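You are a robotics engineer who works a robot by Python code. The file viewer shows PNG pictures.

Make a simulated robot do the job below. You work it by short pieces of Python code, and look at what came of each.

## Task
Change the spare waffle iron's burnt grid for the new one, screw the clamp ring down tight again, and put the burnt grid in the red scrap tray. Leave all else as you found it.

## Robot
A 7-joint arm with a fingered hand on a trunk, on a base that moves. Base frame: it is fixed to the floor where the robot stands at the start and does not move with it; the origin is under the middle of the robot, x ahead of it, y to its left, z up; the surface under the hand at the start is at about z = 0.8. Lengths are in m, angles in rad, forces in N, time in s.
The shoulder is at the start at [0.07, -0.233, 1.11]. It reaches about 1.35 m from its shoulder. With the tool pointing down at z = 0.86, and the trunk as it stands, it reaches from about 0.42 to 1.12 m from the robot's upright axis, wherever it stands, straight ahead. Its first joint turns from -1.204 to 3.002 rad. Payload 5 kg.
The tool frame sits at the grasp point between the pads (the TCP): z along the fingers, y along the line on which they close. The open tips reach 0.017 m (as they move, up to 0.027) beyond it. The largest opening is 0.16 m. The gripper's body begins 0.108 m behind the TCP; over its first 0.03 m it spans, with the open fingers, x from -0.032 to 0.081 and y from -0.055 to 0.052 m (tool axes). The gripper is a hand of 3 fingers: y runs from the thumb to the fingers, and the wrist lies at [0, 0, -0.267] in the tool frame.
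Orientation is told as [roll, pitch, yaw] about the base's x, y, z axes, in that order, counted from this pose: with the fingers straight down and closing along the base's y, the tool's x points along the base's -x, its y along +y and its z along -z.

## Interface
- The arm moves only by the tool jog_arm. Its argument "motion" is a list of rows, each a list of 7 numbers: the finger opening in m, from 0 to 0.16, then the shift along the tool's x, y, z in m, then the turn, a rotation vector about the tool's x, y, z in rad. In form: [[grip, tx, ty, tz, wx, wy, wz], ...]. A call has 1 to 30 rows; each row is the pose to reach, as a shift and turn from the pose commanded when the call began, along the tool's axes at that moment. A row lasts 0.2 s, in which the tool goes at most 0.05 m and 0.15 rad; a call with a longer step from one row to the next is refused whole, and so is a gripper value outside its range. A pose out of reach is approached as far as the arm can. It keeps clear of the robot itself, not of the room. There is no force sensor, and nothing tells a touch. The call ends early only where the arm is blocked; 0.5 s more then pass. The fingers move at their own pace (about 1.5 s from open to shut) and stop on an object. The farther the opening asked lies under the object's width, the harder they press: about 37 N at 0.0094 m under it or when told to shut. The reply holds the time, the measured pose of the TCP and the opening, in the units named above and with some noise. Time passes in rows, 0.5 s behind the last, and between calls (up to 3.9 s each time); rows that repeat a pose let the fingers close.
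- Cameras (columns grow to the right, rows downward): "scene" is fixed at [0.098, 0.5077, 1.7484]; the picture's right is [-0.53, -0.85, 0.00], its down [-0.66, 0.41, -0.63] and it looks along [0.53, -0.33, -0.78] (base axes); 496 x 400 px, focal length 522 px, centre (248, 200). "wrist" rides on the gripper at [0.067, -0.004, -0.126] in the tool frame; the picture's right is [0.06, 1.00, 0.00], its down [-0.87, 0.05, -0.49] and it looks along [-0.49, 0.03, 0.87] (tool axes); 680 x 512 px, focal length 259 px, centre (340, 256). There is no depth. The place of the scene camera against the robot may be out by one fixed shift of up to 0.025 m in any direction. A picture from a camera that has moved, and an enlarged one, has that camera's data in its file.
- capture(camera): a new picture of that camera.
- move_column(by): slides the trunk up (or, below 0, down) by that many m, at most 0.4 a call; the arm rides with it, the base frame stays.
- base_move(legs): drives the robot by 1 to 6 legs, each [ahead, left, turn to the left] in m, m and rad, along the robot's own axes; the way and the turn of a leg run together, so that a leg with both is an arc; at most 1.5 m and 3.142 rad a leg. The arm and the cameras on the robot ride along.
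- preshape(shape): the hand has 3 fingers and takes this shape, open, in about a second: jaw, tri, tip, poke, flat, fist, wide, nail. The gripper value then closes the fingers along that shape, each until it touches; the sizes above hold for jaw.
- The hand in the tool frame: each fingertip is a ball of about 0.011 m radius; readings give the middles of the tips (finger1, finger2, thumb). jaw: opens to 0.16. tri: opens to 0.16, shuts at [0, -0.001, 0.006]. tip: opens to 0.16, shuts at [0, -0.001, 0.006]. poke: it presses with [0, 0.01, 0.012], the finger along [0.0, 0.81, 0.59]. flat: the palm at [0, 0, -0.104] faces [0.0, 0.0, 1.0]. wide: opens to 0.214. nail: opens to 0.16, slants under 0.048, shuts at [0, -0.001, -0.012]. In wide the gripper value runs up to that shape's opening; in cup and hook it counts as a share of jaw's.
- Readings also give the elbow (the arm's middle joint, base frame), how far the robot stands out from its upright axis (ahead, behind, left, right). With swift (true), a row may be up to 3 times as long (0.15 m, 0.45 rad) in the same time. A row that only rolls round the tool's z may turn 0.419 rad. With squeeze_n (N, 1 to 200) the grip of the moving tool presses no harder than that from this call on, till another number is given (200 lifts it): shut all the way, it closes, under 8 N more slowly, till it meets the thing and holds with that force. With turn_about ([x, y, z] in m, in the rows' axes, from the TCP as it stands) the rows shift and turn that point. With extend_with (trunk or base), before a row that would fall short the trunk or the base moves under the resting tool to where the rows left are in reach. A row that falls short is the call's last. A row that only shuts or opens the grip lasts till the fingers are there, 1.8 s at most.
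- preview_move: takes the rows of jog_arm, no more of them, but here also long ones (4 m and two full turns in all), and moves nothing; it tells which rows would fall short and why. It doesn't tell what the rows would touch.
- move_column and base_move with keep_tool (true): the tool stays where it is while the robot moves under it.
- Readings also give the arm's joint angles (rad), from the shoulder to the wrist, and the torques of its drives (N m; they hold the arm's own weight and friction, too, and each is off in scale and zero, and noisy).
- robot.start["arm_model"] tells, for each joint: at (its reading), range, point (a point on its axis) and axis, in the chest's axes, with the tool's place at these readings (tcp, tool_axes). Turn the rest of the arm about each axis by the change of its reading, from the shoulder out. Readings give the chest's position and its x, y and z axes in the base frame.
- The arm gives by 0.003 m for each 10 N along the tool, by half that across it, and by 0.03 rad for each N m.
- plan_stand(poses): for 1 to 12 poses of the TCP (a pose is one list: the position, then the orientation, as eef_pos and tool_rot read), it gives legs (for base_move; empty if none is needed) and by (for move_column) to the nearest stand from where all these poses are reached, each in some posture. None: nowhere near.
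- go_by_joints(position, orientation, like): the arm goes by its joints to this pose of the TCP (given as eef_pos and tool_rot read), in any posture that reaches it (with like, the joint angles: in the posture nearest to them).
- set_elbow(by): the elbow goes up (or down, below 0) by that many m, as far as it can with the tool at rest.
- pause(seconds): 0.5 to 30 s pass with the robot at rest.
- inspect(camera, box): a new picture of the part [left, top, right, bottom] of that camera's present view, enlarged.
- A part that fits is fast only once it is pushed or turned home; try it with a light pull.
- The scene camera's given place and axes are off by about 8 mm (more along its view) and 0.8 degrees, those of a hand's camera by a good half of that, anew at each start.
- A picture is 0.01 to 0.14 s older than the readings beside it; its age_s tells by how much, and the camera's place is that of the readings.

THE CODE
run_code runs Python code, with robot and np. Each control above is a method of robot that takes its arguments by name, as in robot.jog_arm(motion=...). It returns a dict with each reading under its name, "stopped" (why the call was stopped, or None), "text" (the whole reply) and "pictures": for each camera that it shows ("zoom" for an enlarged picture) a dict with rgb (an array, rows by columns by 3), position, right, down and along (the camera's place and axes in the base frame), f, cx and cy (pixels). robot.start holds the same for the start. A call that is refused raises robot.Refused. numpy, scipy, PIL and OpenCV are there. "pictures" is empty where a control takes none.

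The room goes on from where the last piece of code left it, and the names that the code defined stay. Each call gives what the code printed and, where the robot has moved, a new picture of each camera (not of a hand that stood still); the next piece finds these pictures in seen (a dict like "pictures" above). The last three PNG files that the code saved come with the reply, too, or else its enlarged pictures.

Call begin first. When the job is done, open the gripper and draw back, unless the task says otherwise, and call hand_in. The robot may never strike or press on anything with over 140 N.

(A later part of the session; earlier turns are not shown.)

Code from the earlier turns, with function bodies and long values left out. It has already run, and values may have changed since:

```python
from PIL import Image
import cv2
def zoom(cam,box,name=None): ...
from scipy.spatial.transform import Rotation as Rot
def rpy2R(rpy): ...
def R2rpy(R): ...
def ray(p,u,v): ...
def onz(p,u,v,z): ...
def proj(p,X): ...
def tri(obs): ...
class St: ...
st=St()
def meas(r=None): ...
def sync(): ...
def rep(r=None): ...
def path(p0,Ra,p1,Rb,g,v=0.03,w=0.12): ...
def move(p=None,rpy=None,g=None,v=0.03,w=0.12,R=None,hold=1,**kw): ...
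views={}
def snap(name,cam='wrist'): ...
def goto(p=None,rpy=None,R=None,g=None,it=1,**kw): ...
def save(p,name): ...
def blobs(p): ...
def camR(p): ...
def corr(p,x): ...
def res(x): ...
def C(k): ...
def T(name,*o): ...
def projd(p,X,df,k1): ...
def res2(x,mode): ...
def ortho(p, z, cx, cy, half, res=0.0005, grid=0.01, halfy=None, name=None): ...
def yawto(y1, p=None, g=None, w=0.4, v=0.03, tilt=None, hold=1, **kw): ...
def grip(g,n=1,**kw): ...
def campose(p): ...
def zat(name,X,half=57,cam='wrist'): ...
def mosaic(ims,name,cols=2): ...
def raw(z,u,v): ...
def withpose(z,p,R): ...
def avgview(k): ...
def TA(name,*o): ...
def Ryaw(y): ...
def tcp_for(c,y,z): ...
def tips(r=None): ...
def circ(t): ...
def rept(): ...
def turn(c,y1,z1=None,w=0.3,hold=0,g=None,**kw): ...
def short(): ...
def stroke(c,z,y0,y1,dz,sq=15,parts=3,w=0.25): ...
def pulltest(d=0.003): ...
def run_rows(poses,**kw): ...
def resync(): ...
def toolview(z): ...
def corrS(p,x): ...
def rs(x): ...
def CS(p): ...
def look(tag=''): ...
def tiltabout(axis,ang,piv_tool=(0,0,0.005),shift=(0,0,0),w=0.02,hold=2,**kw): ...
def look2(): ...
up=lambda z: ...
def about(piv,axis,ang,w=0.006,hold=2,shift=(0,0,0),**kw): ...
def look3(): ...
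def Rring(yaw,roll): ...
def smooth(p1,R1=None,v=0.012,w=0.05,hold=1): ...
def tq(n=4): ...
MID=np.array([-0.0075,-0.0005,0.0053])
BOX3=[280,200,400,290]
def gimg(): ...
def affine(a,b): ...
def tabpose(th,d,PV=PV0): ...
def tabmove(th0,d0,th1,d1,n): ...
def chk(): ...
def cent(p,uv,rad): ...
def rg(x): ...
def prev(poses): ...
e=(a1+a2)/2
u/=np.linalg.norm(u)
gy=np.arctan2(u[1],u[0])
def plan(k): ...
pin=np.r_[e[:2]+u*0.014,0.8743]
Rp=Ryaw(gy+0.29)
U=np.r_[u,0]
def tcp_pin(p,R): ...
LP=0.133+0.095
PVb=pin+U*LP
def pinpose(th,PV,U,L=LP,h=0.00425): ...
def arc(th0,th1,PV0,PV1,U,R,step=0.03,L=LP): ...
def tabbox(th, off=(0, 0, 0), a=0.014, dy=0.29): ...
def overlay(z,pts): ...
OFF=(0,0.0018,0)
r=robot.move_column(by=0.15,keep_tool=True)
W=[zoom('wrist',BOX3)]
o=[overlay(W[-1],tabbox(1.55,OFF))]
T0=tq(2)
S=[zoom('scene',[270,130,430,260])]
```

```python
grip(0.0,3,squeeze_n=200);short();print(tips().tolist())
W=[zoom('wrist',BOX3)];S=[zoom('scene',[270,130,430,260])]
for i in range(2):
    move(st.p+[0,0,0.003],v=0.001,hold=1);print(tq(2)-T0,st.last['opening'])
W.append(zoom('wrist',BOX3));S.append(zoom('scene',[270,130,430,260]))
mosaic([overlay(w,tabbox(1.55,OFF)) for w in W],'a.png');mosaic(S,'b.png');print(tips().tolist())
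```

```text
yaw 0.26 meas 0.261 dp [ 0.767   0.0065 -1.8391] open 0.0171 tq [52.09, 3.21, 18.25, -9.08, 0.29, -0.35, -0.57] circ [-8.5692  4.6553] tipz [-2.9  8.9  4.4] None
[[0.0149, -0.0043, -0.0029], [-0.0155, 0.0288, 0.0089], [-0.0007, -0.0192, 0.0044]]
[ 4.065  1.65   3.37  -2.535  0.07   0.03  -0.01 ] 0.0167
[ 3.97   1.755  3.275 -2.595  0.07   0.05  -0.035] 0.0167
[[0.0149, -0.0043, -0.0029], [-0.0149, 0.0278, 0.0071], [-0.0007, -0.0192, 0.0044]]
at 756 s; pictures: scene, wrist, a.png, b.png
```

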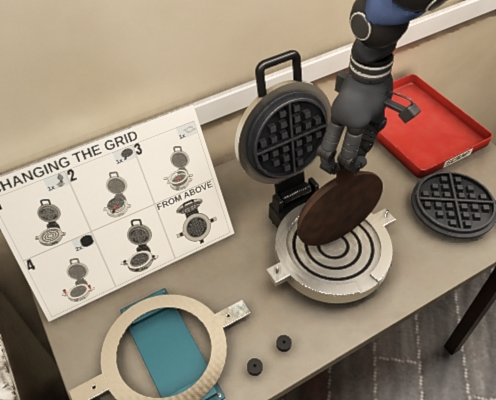

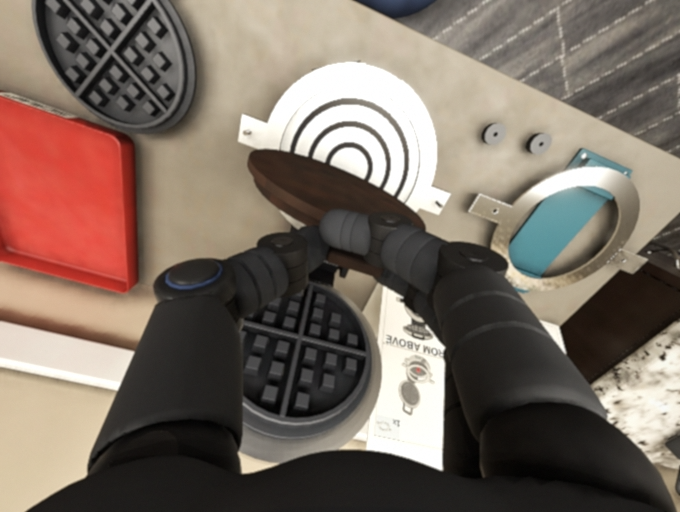

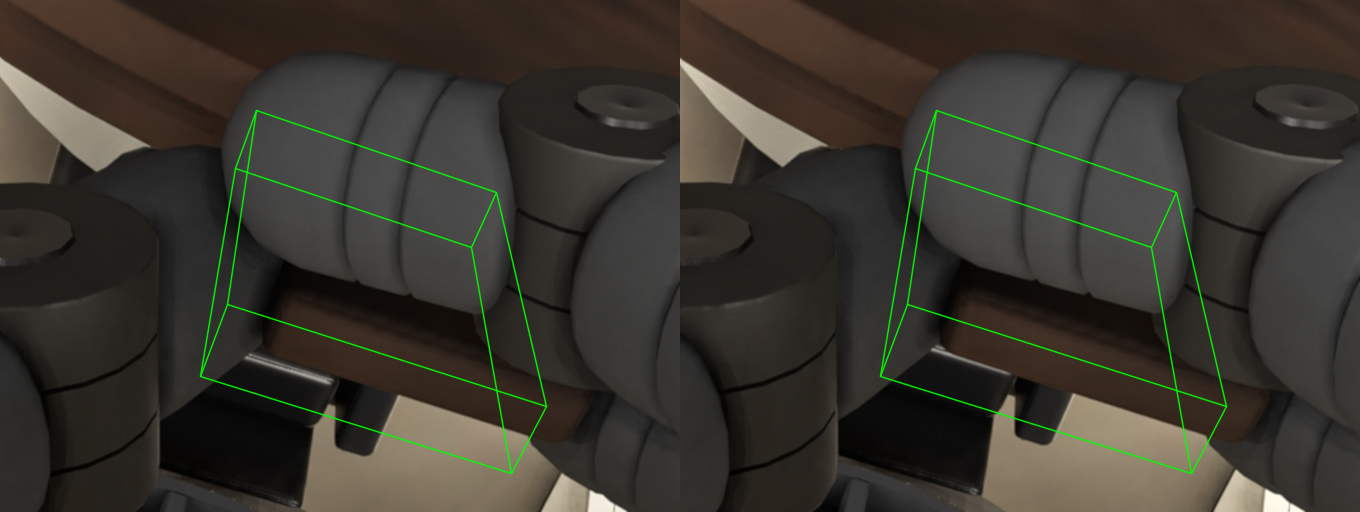

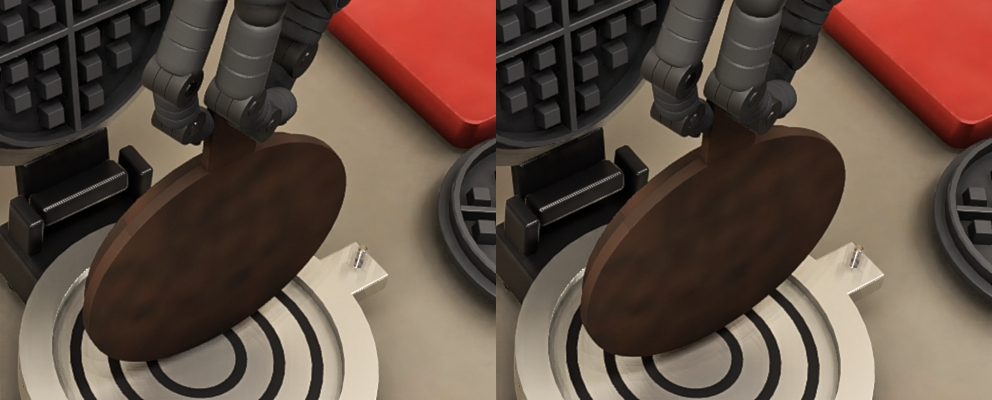

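```python
s=snap('s0','scene');w=snap('w0')
Image.fromarray(cv2.resize(s['rgb'],None,fx=2,fy=2,interpolation=cv2.INTER_CUBIC)).save('a.png');save(w,'b.png')
z=zoom('wrist',BOX3,'c.png')
print(st.last['text'])
```

```text
time: 756.3
eef_pos: [0.5282, 0.0414, 1.1083]
tool_rot: [-0.004, 0.001, 0.261]
opening: 0.0167
shape: jaw
fingertips: [[0.0149, -0.0043, -0.0029], [-0.0149, 0.0278, 0.0071], [-0.0007, -0.0192, 0.0044]]
joint angles: [2.232, 0.281, -1.95, 1.951, -1.171, 0.517, 1.391]
joint torques: [51.77, 2.26, 17.81, -9.22, 0.18, -0.26, -0.68]
elbow: [0.3899, -0.3576, 1.5873]
trunk travel left (down, up): [-0.65, 0.29]
robot x, y, heading: [-0.119, -0.0007, -0.004]
stands out: [0.703, 0.28, 0.28, 0.441]
chest position: [-0.115, -0.0032, 1.2583]
chest axes: [[1.0, -0.0009, -0.0049], [0.0009, 1.0, 0.0022], [0.0049, -0.0022, 1.0]]
at 756 s; pictures: a.png, b.png, c.png
```

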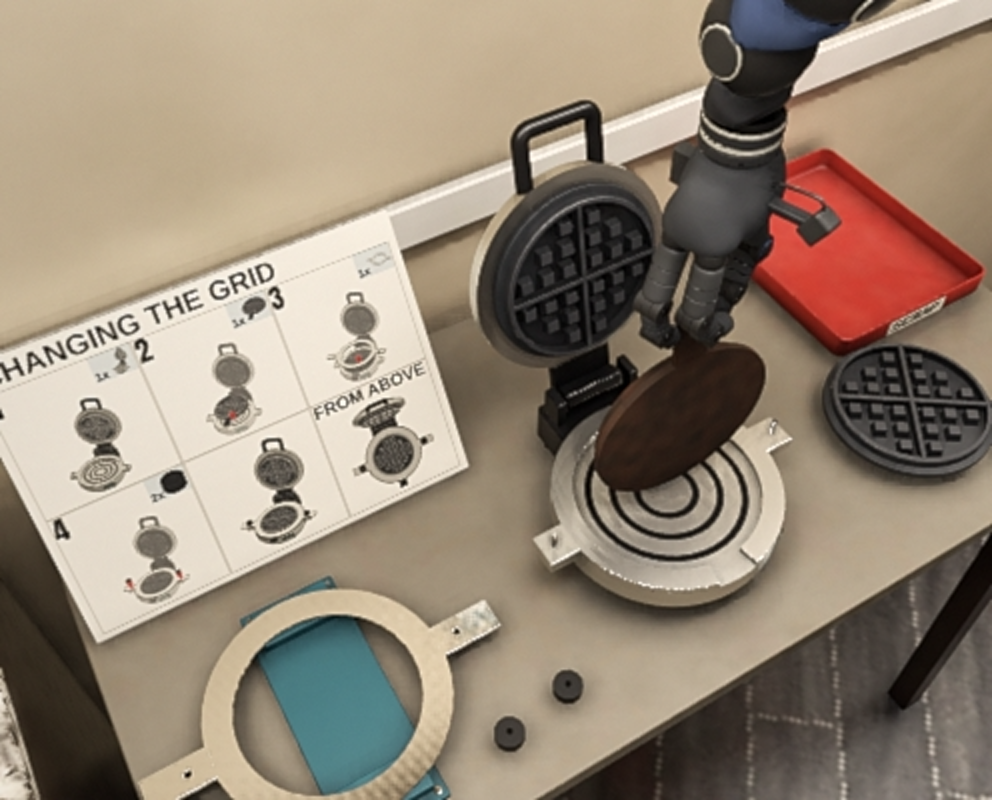

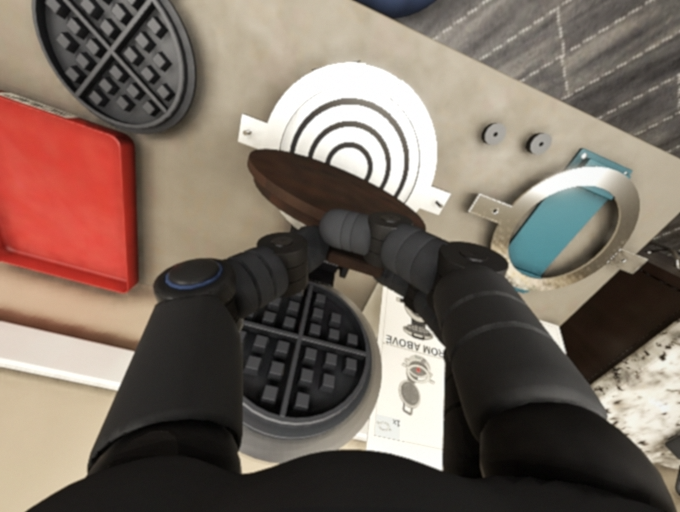

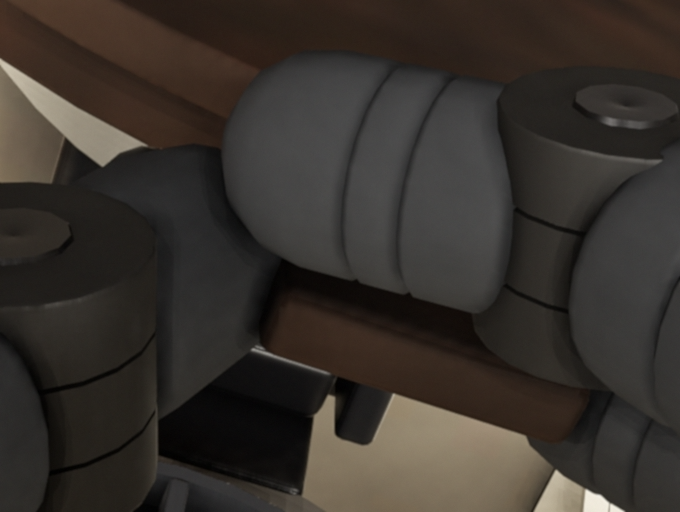

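```python
z0=zoom('wrist',BOX3)
smooth(np.array([0.527,0.0413,1.15]),Rp,0.006)
short();z1=zoom('wrist',BOX3)
mosaic([z0,z1],'a.png')
Up=np.array([0,1.,0]);Rk=Ryaw(np.pi/2+0.29)
PVk=np.array([0.72,-0.16,0.803])
poses=[(np.array([0.527,-0.2,1.15]),Rp),(np.array([0.62,-0.22,1.12]),Ryaw(1.0)),(np.array([0.72,-0.2,1.10]),Rk)]+[(tcp_pin(pinpose(t,PVk,Up),Rk),Rk) for t in (1.57,1.2,0.8,0.5)]+[(tcp_pin(pinpose(0.17,PVk+[0,0.04,0],Up),Rk),Rk)]
print([p for p,R in poses])
print(prev(poses))
```

```text
yaw 0.26 meas 0.261 dp [0.6 0.3 1.7] open 0.0165 tq [50.4, 1.82, 17.18, -10.77, 0.15, -0.17, -0.63] circ [-8.3751  3.975 ] tipz [-2.9  7.1  4.8] None
[array([ 0.527, -0.2  ,  1.15 ]), array([ 0.62, -0.22,  1.12]), array([ 0.72, -0.2 ,  1.1 ]), array([ 0.7217, -0.1633,  1.0363]), array([ 0.7217, -0.246 ,  1.0223]), array([ 0.7217, -0.3231,  0.9748]), array([ 0.7217, -0.3654,  0.9213]), array([ 0.7217, -0.3513,  0.8511])]
every row is in reach
fingertips at the last pose, as now bent (base frame): [[0.729, -0.365, 0.857], [0.69, -0.346, 0.847], [0.74, -0.347, 0.849]]
at 759 s; pictures: scene, wrist, a.png
```

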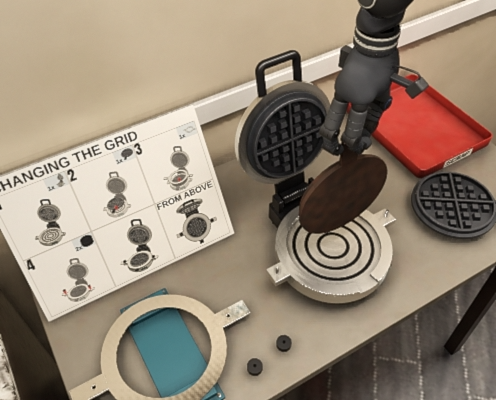

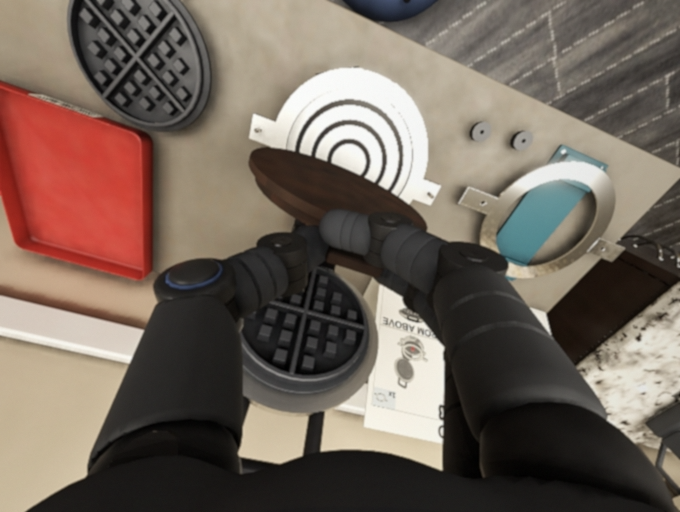

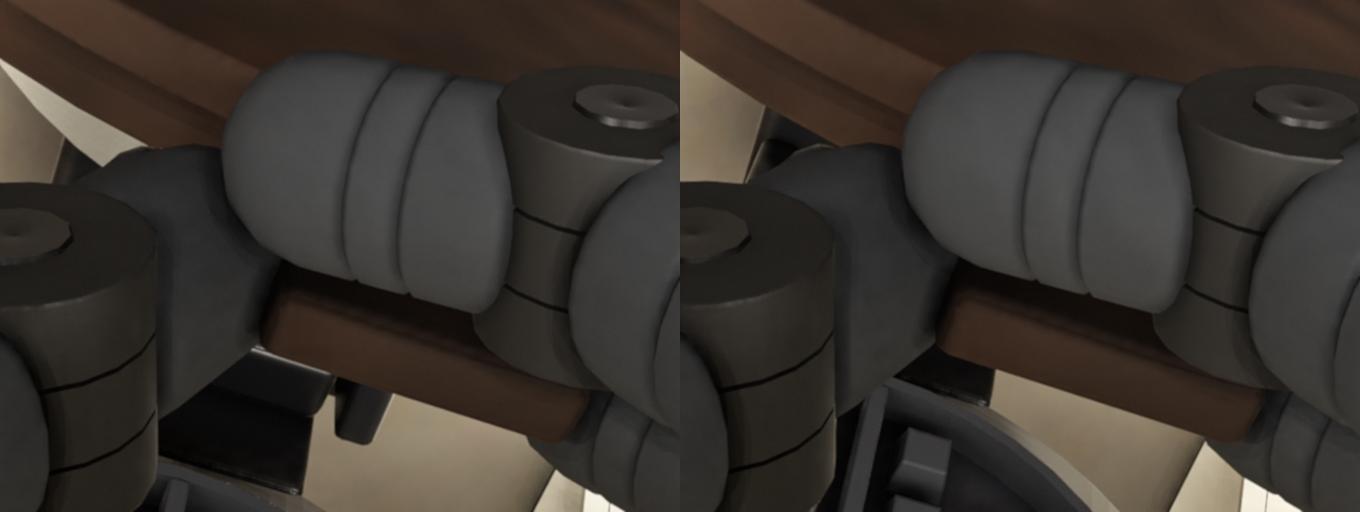

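```python
smooth(np.array([0.535,-0.21,1.15]),Rp,0.014)
short()
smooth(np.array([0.60,-0.21,1.11]),Ryaw(1.0),0.010,0.05)
short();z1=zoom('wrist',BOX3)
smooth(np.array([0.72,-0.20,1.08]),Rk,0.010,0.05);st.yaw=np.pi/2+0.29
short();z2=zoom('wrist',BOX3)
mosaic([z1,z2],'a.png')
print(st.last['joint angles'])
```

```text
yaw 0.26 meas 0.261 dp [-1.5 -0.   2.7] open 0.0165 tq [46.61, -12.3, 17.7, -9.22, 0.23, -0.19, -0.57] circ [-8.8532  3.2302] tipz [-2.9  6.6  5. ] None
yaw 0.26 meas 0.994 dp [-0.4  0.8  2.9] open 0.0165 tq [50.63, -11.13, 17.86, -9.3, 0.32, -0.26, -0.6] circ [-8.8532  3.2302] tipz [-2.9  6.6  5. ] None
yaw 1.86 meas 1.858 dp [-1.3  0.2  2.6] open 0.0165 tq [59.73, -7.55, 18.76, -10.03, 0.27, -0.09, -0.67] circ [-8.8532  3.2302] tipz [-2.9  6.6  5. ] None
[2.208, 0.466, -2.243, 1.611, -1.196, 0.541, -0.803]
at 776 s; pictures: scene, wrist, a.png
```

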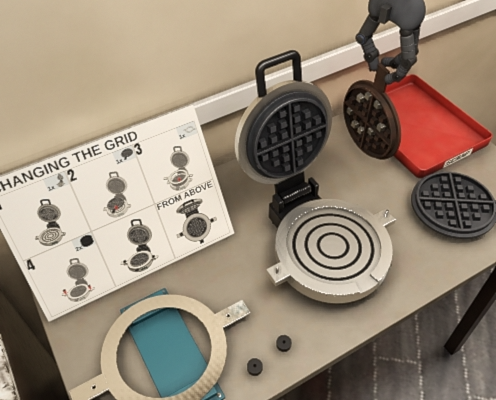

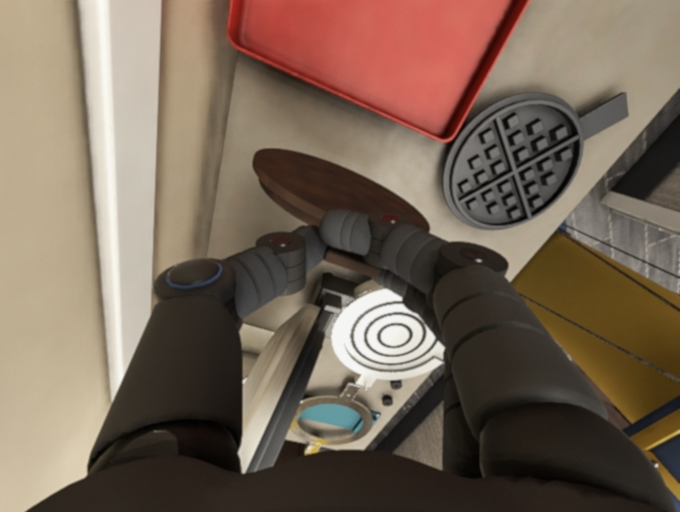

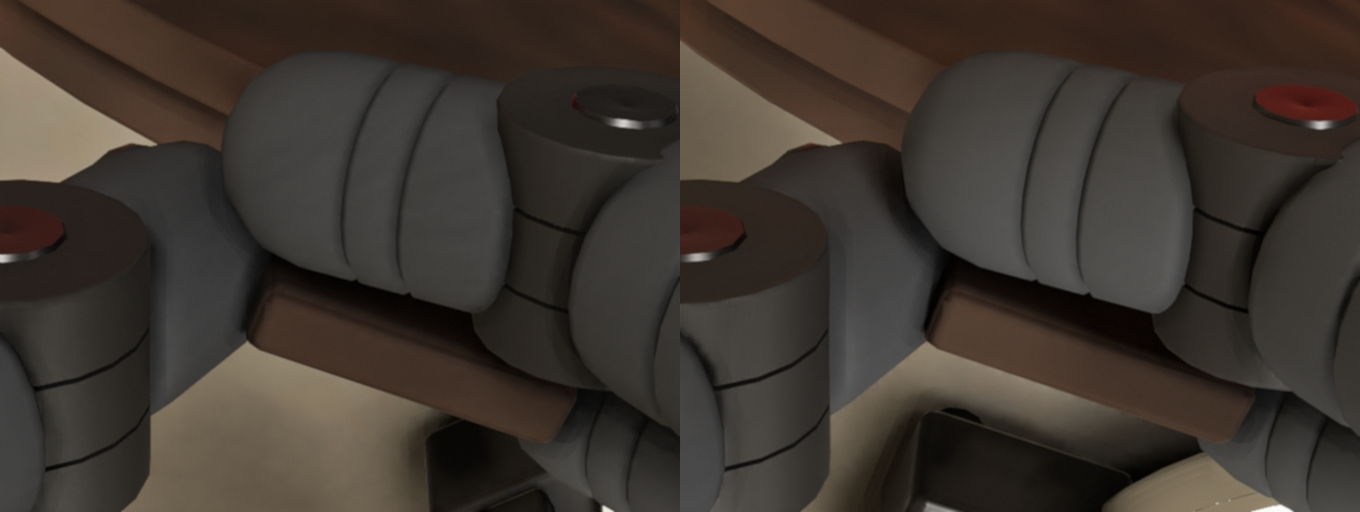

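```python
snap('k1');views['k1']['cmd']=(st.p.copy(),st.R.copy())
ortho(avgview('k1'),0.83,0.72,-0.3,0.22,0.0006,0.02,name='a.png')
smooth(np.array([0.72,-0.175,1.046]),Rk,0.005)
short();print(tq(2))
ims=[zat('kk',[0.72,-0.17,0.83],half=50,cam='scene')]
for zz in (1.042,1.039):
    move([0.72,-0.175,zz],v=0.002,hold=2);short();print(tq(2))
ims.append(zat('kk',[0.72,-0.17,0.83],half=50,cam='scene'))
mosaic(ims,'b.png')
```

```text
yaw 1.86 meas 1.858 dp [-0.1 -0.6  0.5] open 0.0165 tq [61.23, -5.61, 18.11, -9.3, 0.32, -0.13, -0.7] circ [-8.8532  3.2302] tipz [-2.9  6.6  5. ] None
[61.59  -5.775 18.295 -9.04   0.265 -0.18  -0.645]
yaw 1.86 meas 1.858 dp [-0.6  0.3  2.1] open 0.0165 tq [61.57, -5.58, 18.56, -8.81, 0.34, -0.25, -0.61] circ [-8.8532  3.2302] tipz [-2.9  6.6  5. ] None
[61.415 -5.85  18.415 -9.21   0.295 -0.135 -0.69 ]
yaw 1.86 meas 1.858 dp [-0.1  0.2  1.1] open 0.0165 tq [61.39, -5.89, 18.6, -8.71, 0.37, -0.17, -0.6] circ [-8.8532  3.2302] tipz [-2.9  6.6  5. ] None
[61.27  -5.155 18.16  -8.87   0.275 -0.085 -0.67 ]
at 784 s; pictures: scene, wrist, a.png, b.png
```

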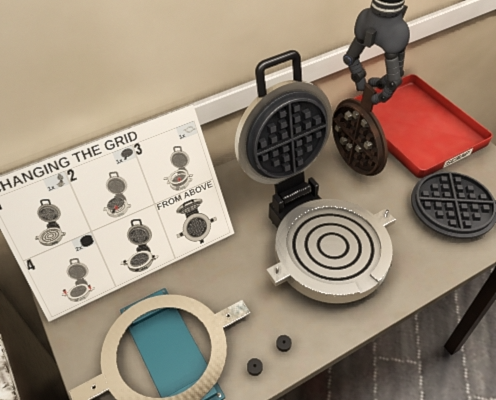

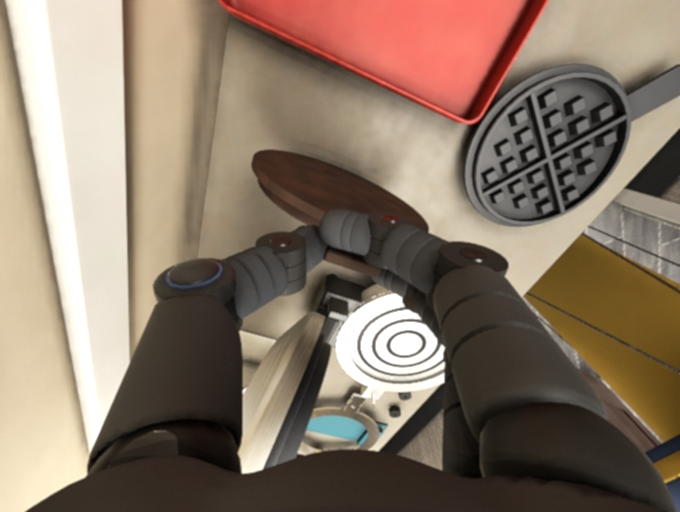

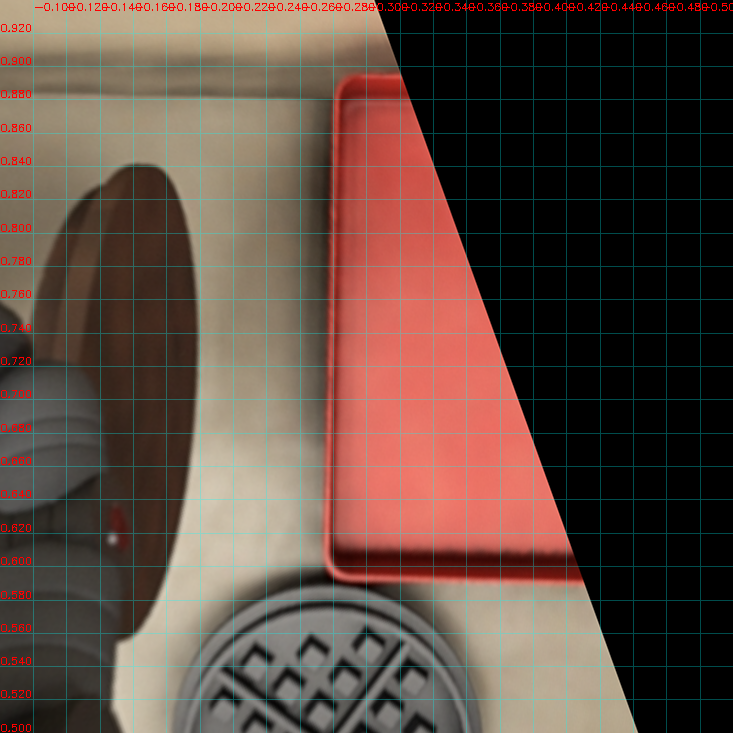

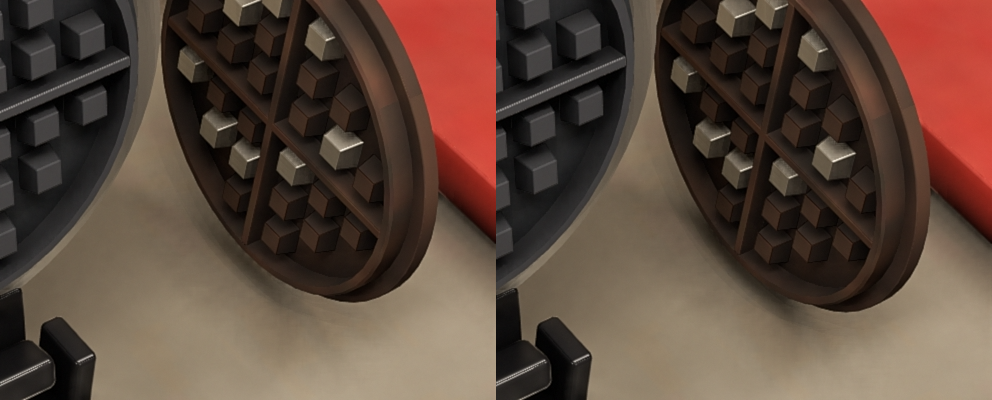

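```python
for zz in (1.037,1.035,1.033,1.031,1.029):
    move([0.72,-0.175,zz],v=0.002,hold=2);T=tq(3);print(zz,T,np.array(st.last['eef_pos'])-st.p)
    if T[0]<58.0: break
z1=zoom('wrist',BOX3,'a.png')
```

```text
1.037 [61.2567 -5.5067 18.2167 -9.0133  0.3    -0.16   -0.6133] [0.     0.     0.0019]
1.035 [61.3067 -5.3833 18.1867 -9.1233  0.3167 -0.13   -0.66  ] [-0.001   0.0008  0.0022]
1.033 [58.7433 -5.5767 17.1267 -7.8867  0.25   -0.1867 -0.6267] [-0.0013 -0.0014  0.0034]
1.031 [53.4133 -5.5467 14.56   -6.5367  0.2167 -0.2433 -0.62  ] [-0.0015 -0.001   0.0049]
at 794 s; pictures: scene, wrist, a.png
```

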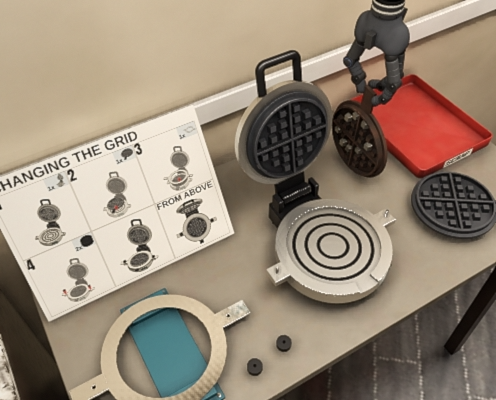

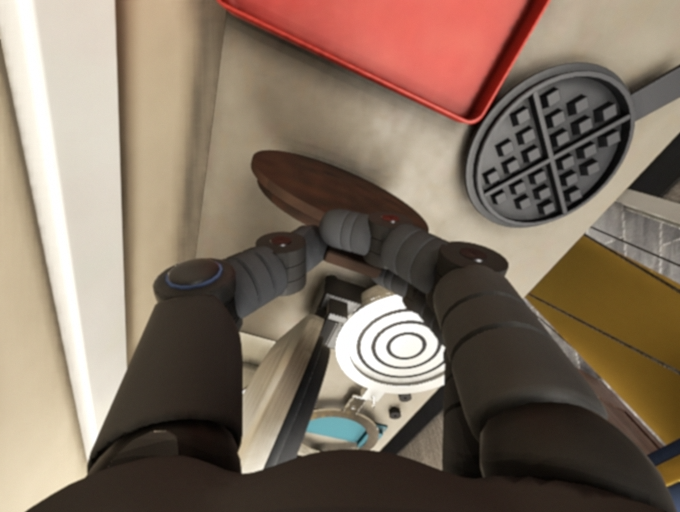

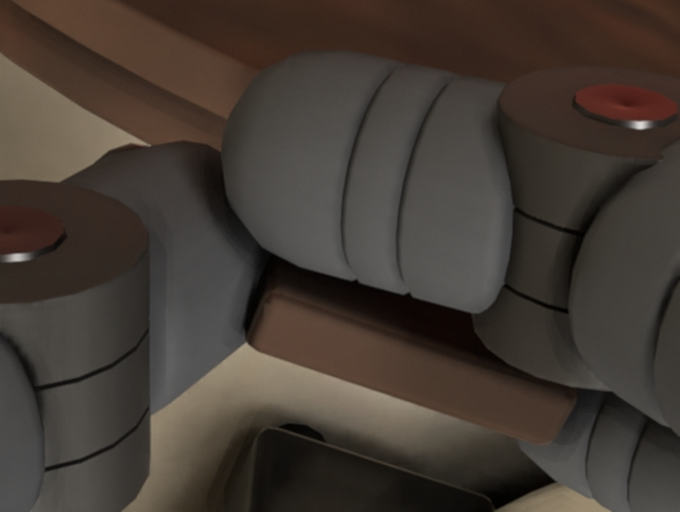

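```python
move([0.72,-0.175,1.032],v=0.002,hold=1)
grip(0.017,2);short();print(tips())
z0=zoom('wrist',BOX3)
pin=st.p+st.R@MID;Lk=0.227
PVk=pin-Up*0.00425-np.array([0,0,Lk]);print(PVk)
ims=[overlay(z0,tabbox(np.pi/2))]
arc(np.pi/2,1.3,PVk,PVk,Up,Rk,L=Lk);short();ims.append(overlay(zoom('wrist',BOX3),tabbox(1.3)))
arc(1.3,1.05,PVk,PVk,Up,Rk,L=Lk);short();ims.append(overlay(zoom('wrist',BOX3),tabbox(1.05)))
arc(1.05,0.8,PVk,PVk,Up,Rk,L=Lk);short();ims.append(overlay(zoom('wrist',BOX3),tabbox(0.8)))
mosaic(ims,'a.png')
zz=zat('kk',[0.72,-0.22,0.86],half=60,cam='scene');save(zz,'b.png')
```

```text
yaw 1.86 meas 1.858 dp [-0.3 -0.1  2.6] open 0.0177 tq [53.83, -6.41, 14.39, -6.55, 0.22, -0.24, -0.57] circ [-11.2331   2.4619] tipz [-2.9  6.7  6.4] None
[[ 0.0149 -0.0043 -0.0029]
 [-0.0156  0.0291  0.0067]
 [ 0.0006 -0.0218  0.0064]]
[ 0.7183 -0.1719  0.7997]
yaw 1.86 meas 1.860 dp [-1.      0.3771  2.0354] open 0.0168 tq [55.67, -8.55, 16.3, -6.95, 0.27, -0.17, -0.54] circ [-8.7877  3.4651] tipz [-2.9  7.2  4.9] None
yaw 1.86 meas 1.862 dp [-0.5    -0.2879  2.2803] open 0.0187 tq [53.36, -10.23, 16.33, -5.74, 0.65, -0.28, -0.58] circ [-8.7148  3.395 ] tipz [-2.9  7.5  4.9] None
yaw 1.86 meas 1.859 dp [-0.6     1.4537  1.7992] open 0.0172 tq [54.11, -13.16, 18.02, -4.98, 0.67, -0.04, -0.66] circ [-9.4671  3.2037] tipz [-3.   6.8  4.9] None
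at 803 s; pictures: scene, wrist, a.png, b.png
```

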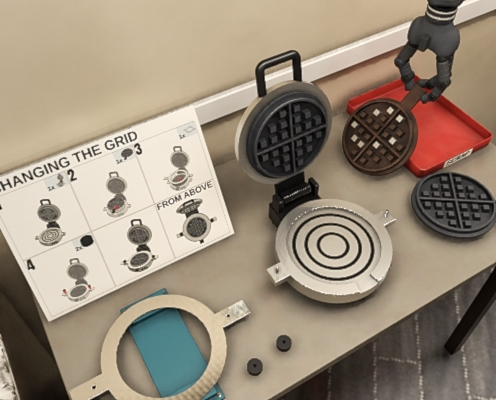

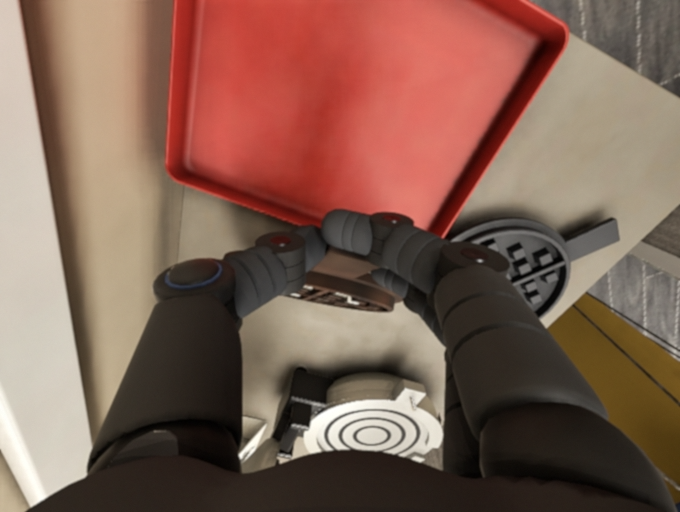

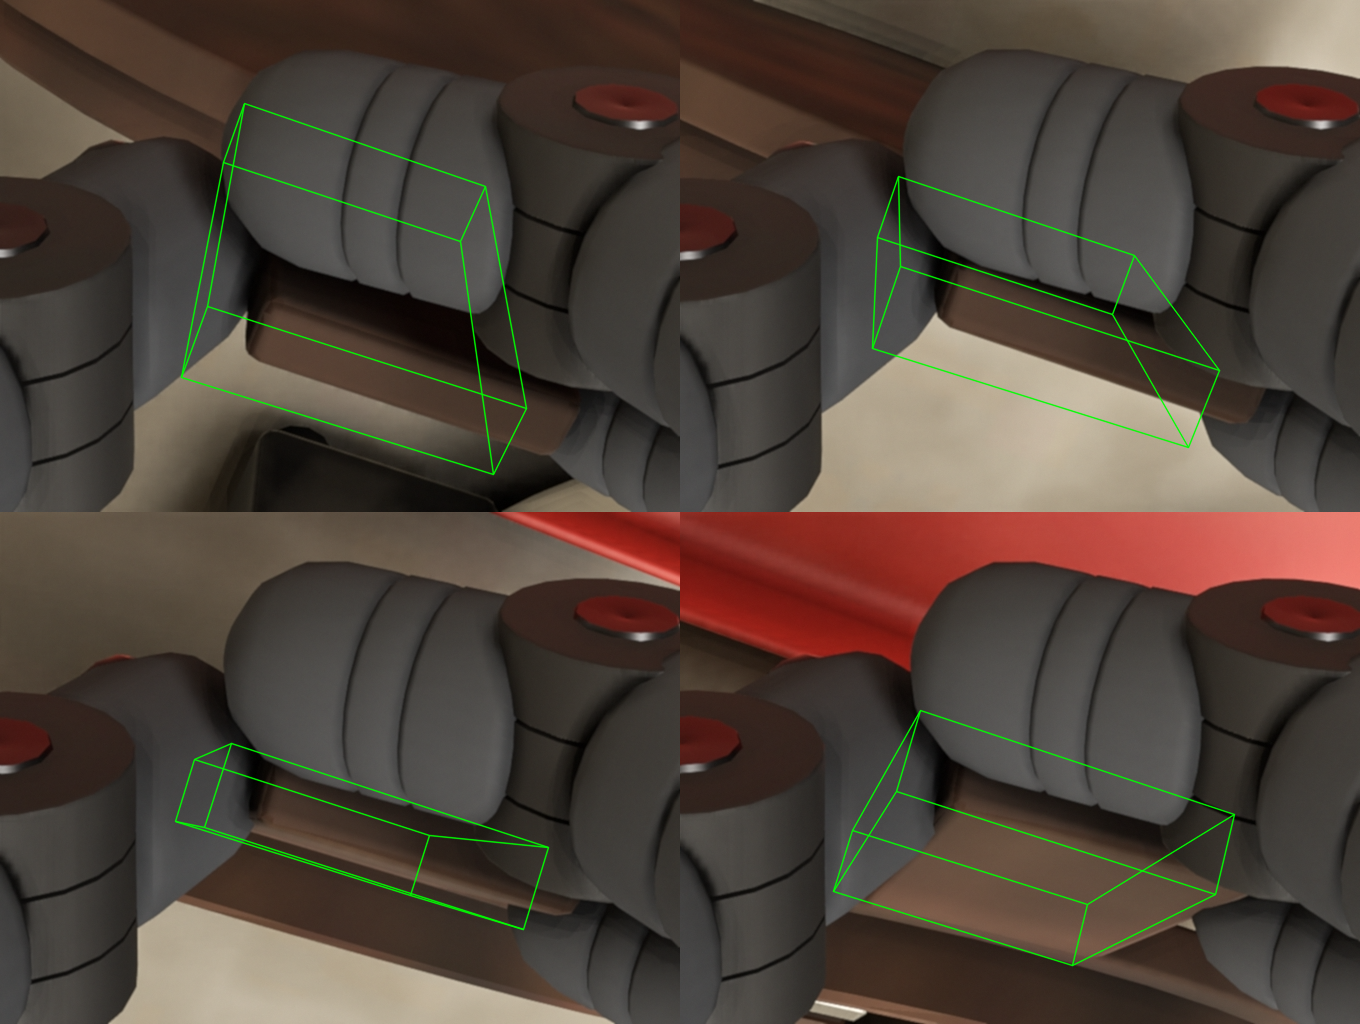

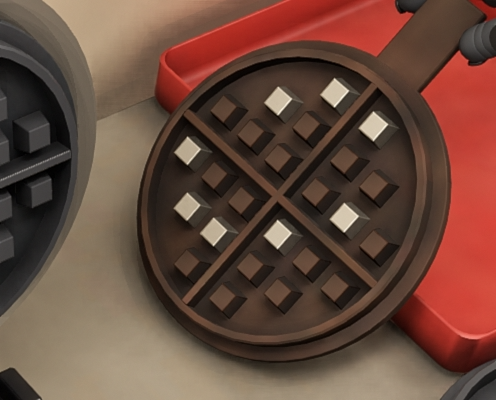

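```python
ims=[]
arc(0.8,0.48,PVk,PVk,Up,Rk,L=Lk);short();ims.append(overlay(zoom('wrist',BOX3),tabbox(0.48,OFF)))
PV2=PVk+[0,0.025,0];PV3=PVk+[0,0.055,0]
arc(0.48,0.48,PVk,PV2,Up,Rk,L=Lk);short();ims.append(overlay(zoom('wrist',BOX3),tabbox(0.48,OFF)))
arc(0.48,0.44,PV2,PV3,Up,Rk,L=Lk);short();ims.append(overlay(zoom('wrist',BOX3),tabbox(0.44,OFF)))
arc(0.44,0.28,PV3,PV3,Up,Rk,L=Lk);short();ims.append(overlay(zoom('wrist',BOX3),tabbox(0.28,OFF)))
mosaic(ims,'a.png');print(OFF,st.p,st.last['joint angles'])
zz=zat('kk',[0.72,-0.22,0.84],half=60,cam='scene');save(zz,'b.png')
```

```text
yaw 1.86 meas 1.857 dp [-0.8    -1.3647  1.8064] open 0.0168 tq [54.67, -11.27, 17.61, -3.59, 0.45, 0.0, -0.73] circ [-8.2861  3.381 ] tipz [-4.3  6.2  4.9] None
yaw 1.86 meas 1.859 dp [0.1    0.8353 1.2064] open 0.0164 tq [55.1, -9.81, 18.28, -3.06, 0.67, 0.07, -0.55] circ [-8.4307  3.8307] tipz [-2.9  6.9  4.9] None
yaw 1.86 meas 1.861 dp [-0.3     0.4184  1.2665] open 0.0177 tq [56.31, -9.02, 18.31, -3.89, 0.69, 0.05, -0.56] circ [-8.2791  3.8796] tipz [-3.7  6.9  4.9] None
yaw 1.86 meas 1.859 dp [-0.7     0.5351  1.1828] open 0.0166 tq [56.21, -9.27, 18.87, -2.96, 0.44, 0.13, -0.67] circ [-9.7046  2.4097] tipz [-3.7  6.9  5.1] None
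(0, 0.0018, 0) [ 0.72   -0.3412  0.8718] [1.904, 0.686, -2.19, 1.581, -1.166, 0.246, -0.993]
at 811 s; pictures: scene, wrist, a.png, b.png
```

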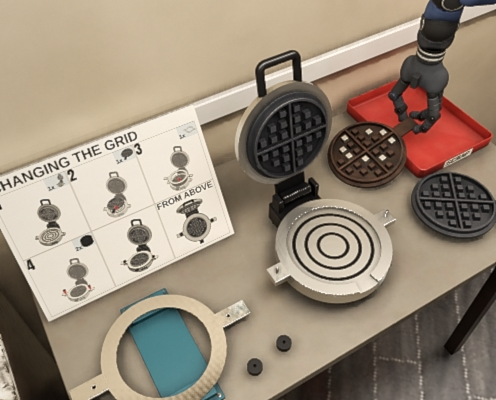

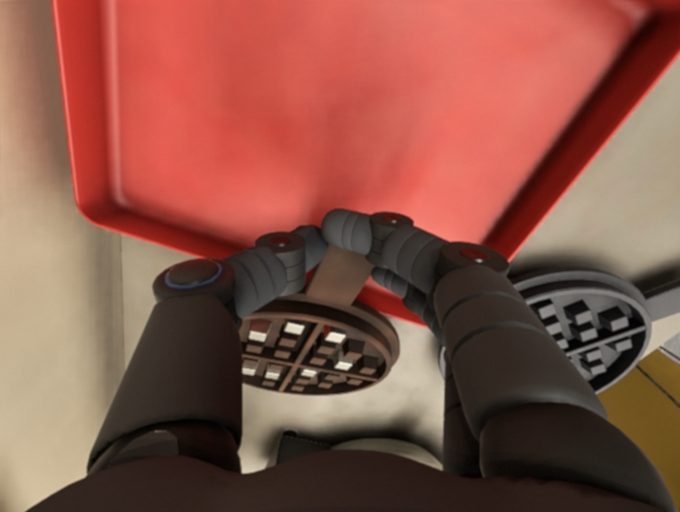

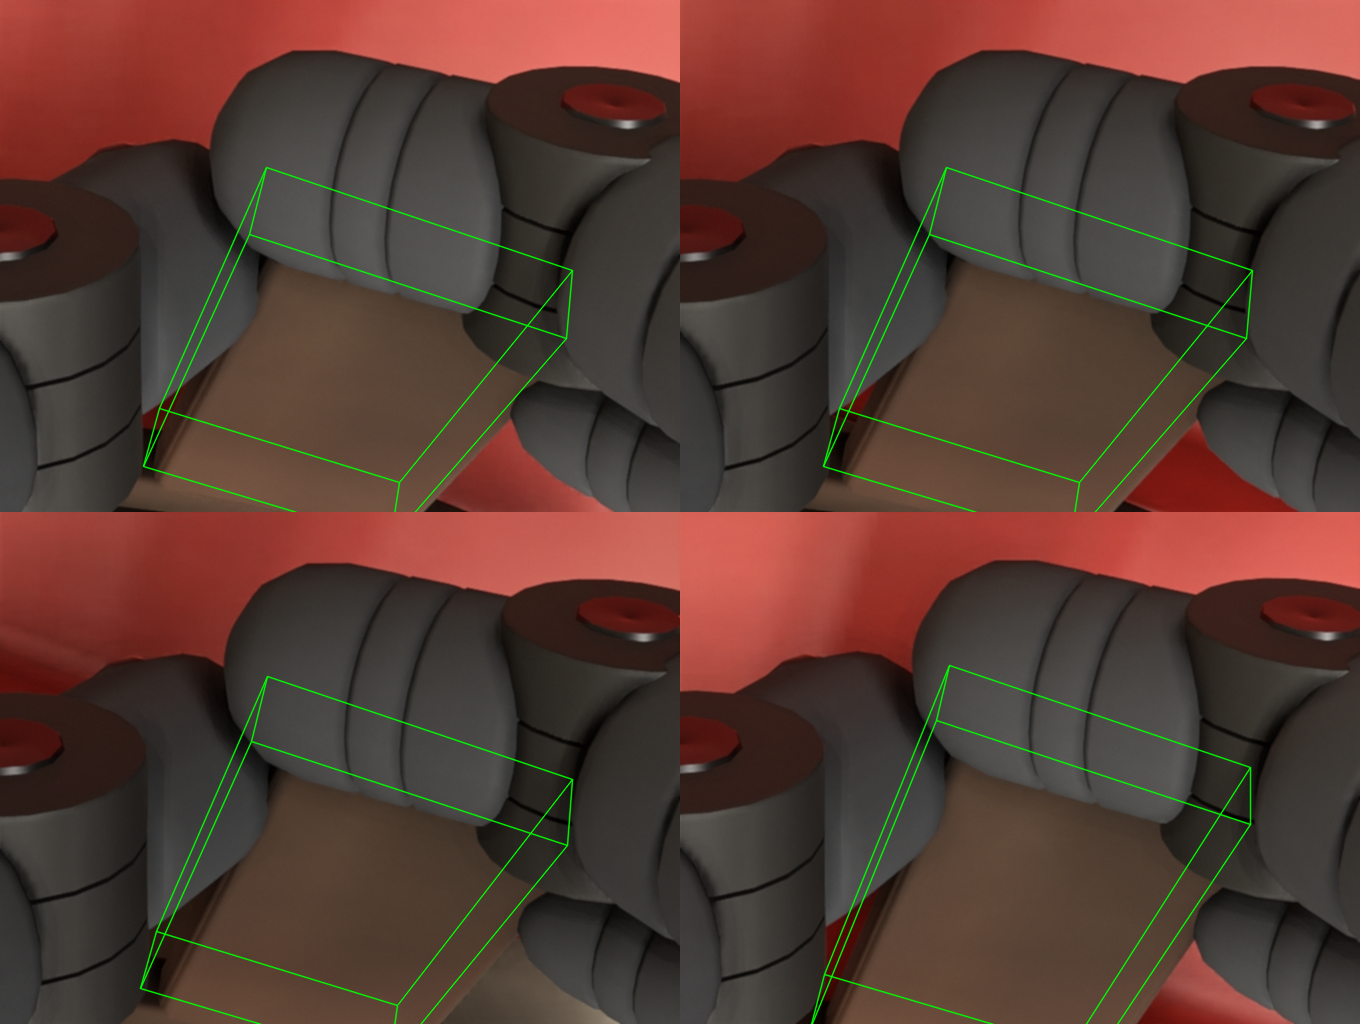

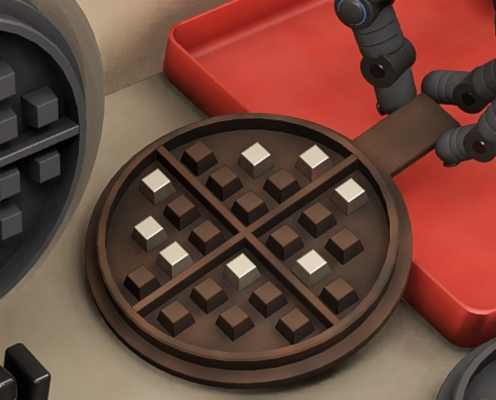

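```python
th=0.28;T0=tq(3);print(T0)
for t in (0.25,0.23,0.215,0.2,0.19,0.18,0.17,0.16):
    arc(th,t,PV3,PV3,Up,Rk,L=Lk);th=t;T=tq(3);print(t,T,(np.array(st.last['eef_pos'])-st.p)*1000,st.last['joint angles'][5])
    if T[0]<T0[0]-2.5: break
zz=zat('kk',[0.72,-0.22,0.84],half=60,cam='scene');save(zz,'b.png')
Image.fromarray(overlay(zoom('wrist',BOX3),tabbox(th,OFF))).save('a.png')
```

```text
[56.62   -9.49   18.4033 -2.7667  0.6733  0.1467 -0.6367]
0.25 [56.2633 -7.6233 17.42   -3.9833  0.0967 -0.3967 -0.64  ] [-1.3     1.5417  0.3214] 0.243
0.23 [56.1133 -7.1133 16.77   -3.6133 -0.1267 -0.3833 -0.7567] [-1.2     1.2034  0.011 ] 0.239
0.215 [56.1633 -6.2133 16.0967 -4.4167 -0.2933 -0.8967 -0.7133] [-0.9     1.3169  2.218 ] 0.241
0.2 [54.8667 -6.9233 16.2633 -2.9133  0.0767 -0.5333 -0.72  ] [-0.9     0.3808  2.1368] 0.239
0.19 [54.3533 -7.1733 15.8233 -3.1933  0.1233 -0.5633 -0.7167] [-1.5     0.4623  3.2555] 0.237
0.18 [54.7767 -6.52   15.7533 -3.5733 -0.0167 -0.62   -0.6033] [-0.5     0.2216  3.279 ] 0.234
0.17 [55.18   -6.5133 16.5033 -3.6167  0.02   -0.5633 -0.6067] [-1.     -0.3413  1.2069] 0.23
0.16 [55.98   -6.89   16.5767 -3.3267  0.16   -0.4367 -0.6467] [ 0.     -0.8265  1.0391] 0.229
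at 831 s; pictures: scene, wrist, b.png, a.png
```

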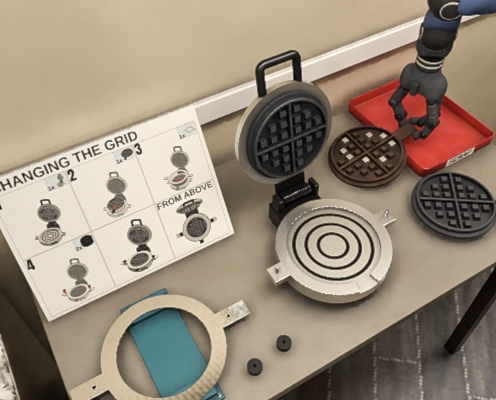

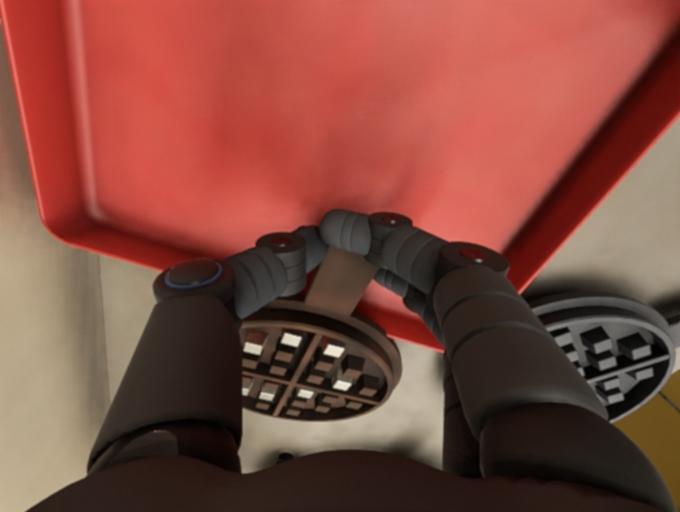

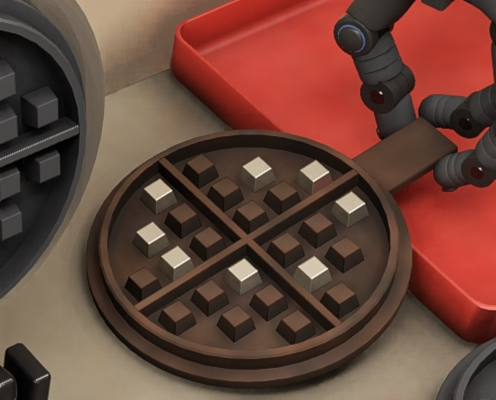

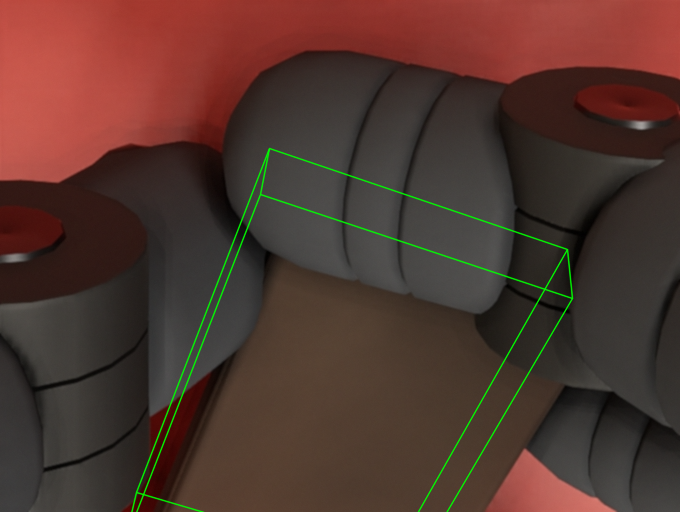

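```python
s1=snap('s1','scene')
def crop(p,box,f=5): 
    return cv2.resize(p['rgb'][box[1]:box[3],box[0]:box[2]],None,fx=f,fy=f,interpolation=cv2.INTER_CUBIC)
mosaic([crop(views['s0'],(330,60,496,200),4),crop(s1,(330,60,496,200),4)],'a.png')
zz=zoom('scene',[330,60,496,194],'b.png')
print(st.p,tq(3))
```

```text
[ 0.72   -0.3477  0.8454] [55.6567 -7.1867 16.89   -3.16    0.2433 -0.2833 -0.6567]
at 833 s; pictures: scene, wrist, a.png, b.png
```

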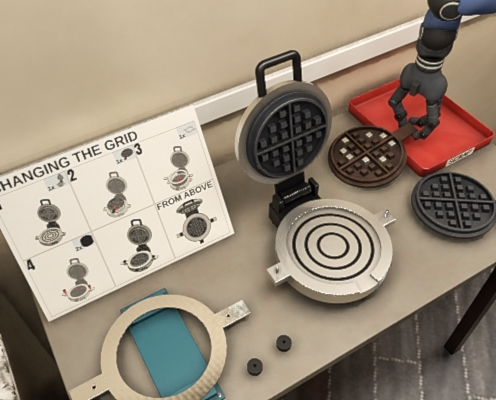

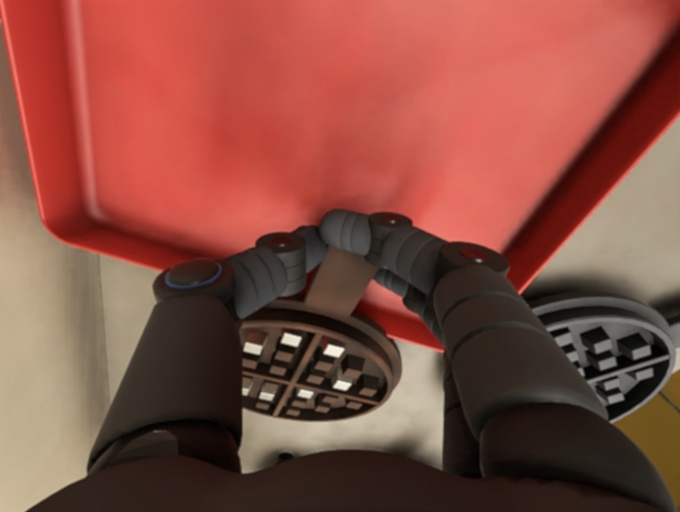

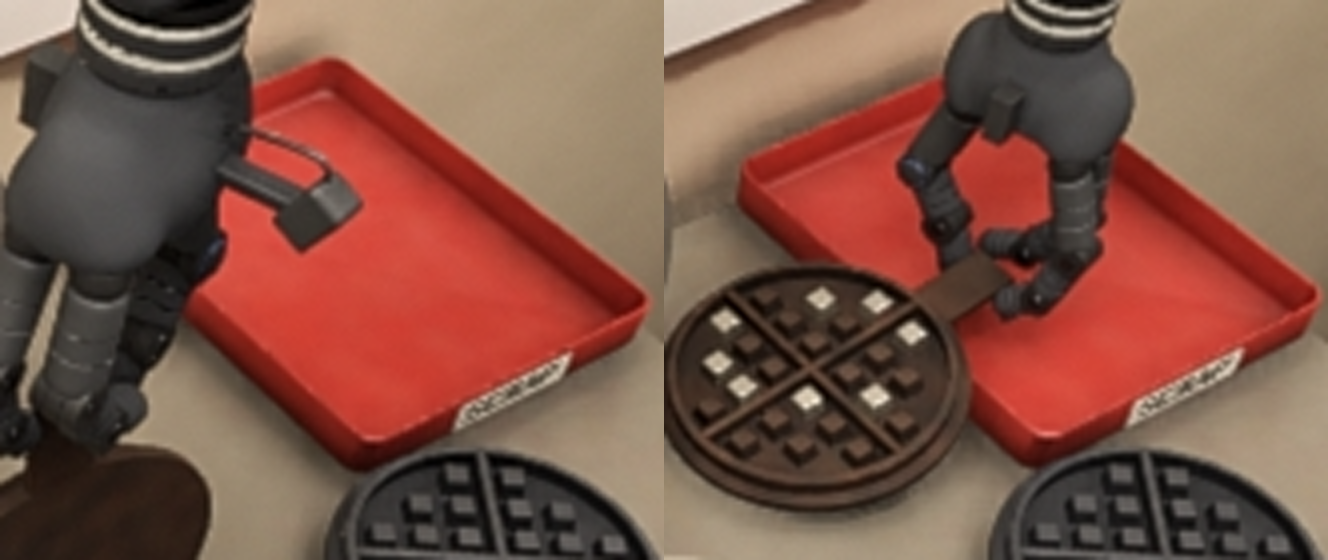

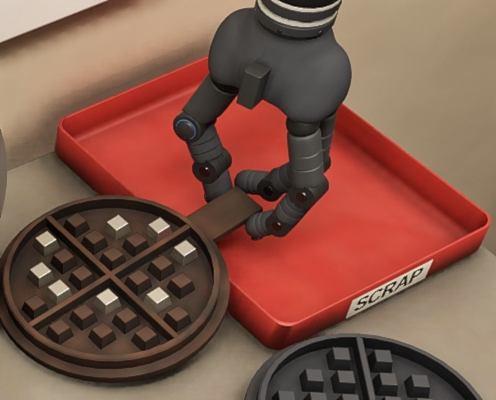

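```python
TB=[455,115,496,148];TB2=[400,150,441,183]
def trayz(): return [zoom('scene',TB),zoom('scene',TB2)]
def shift(a,b):
    A=cv2.cvtColor(a['rgb'],cv2.COLOR_RGB2GRAY).astype(np.float32);B=cv2.cvtColor(b['rgb'],cv2.COLOR_RGB2GRAY).astype(np.float32)
    ra=(a['rgb'][...,0].astype(np.float32)-a['rgb'][...,1]);rb=(b['rgb'][...,0].astype(np.float32)-b['rgb'][...,1])
    W=np.eye(2,3,dtype=np.float32)
    cc,W=cv2.findTransformECC(cv2.GaussianBlur(ra,(0,0),3),cv2.GaussianBlur(rb,(0,0),3),W,cv2.MOTION_TRANSLATION)
    return W[:,2]
a=trayz();robot.pause(seconds=15);b=trayz()
print([shift(x,y) for x,y in zip(a,b)],'px; 1 px ~0.22 mm')
print(tq(3),tips())
z=zat('tb',[0.72,-0.33,0.84],half=24,cam='scene')
mosaic(a+b,'a.png');save(z,'b.png')
```

```text
[array([ 1.4307, -1.4938], dtype=float32), array([-5.3531, -2.1113], dtype=float32)] px; 1 px ~0.22 mm
[56.6233 -7.2033 17.2767 -3.1033  0.1933 -0.1467 -0.6133] [[ 0.0155 -0.0045 -0.0034]
 [-0.0146  0.0271  0.0069]
 [ 0.0008 -0.0201  0.005 ]]
at 849 s; pictures: scene, wrist, a.png, b.png
```

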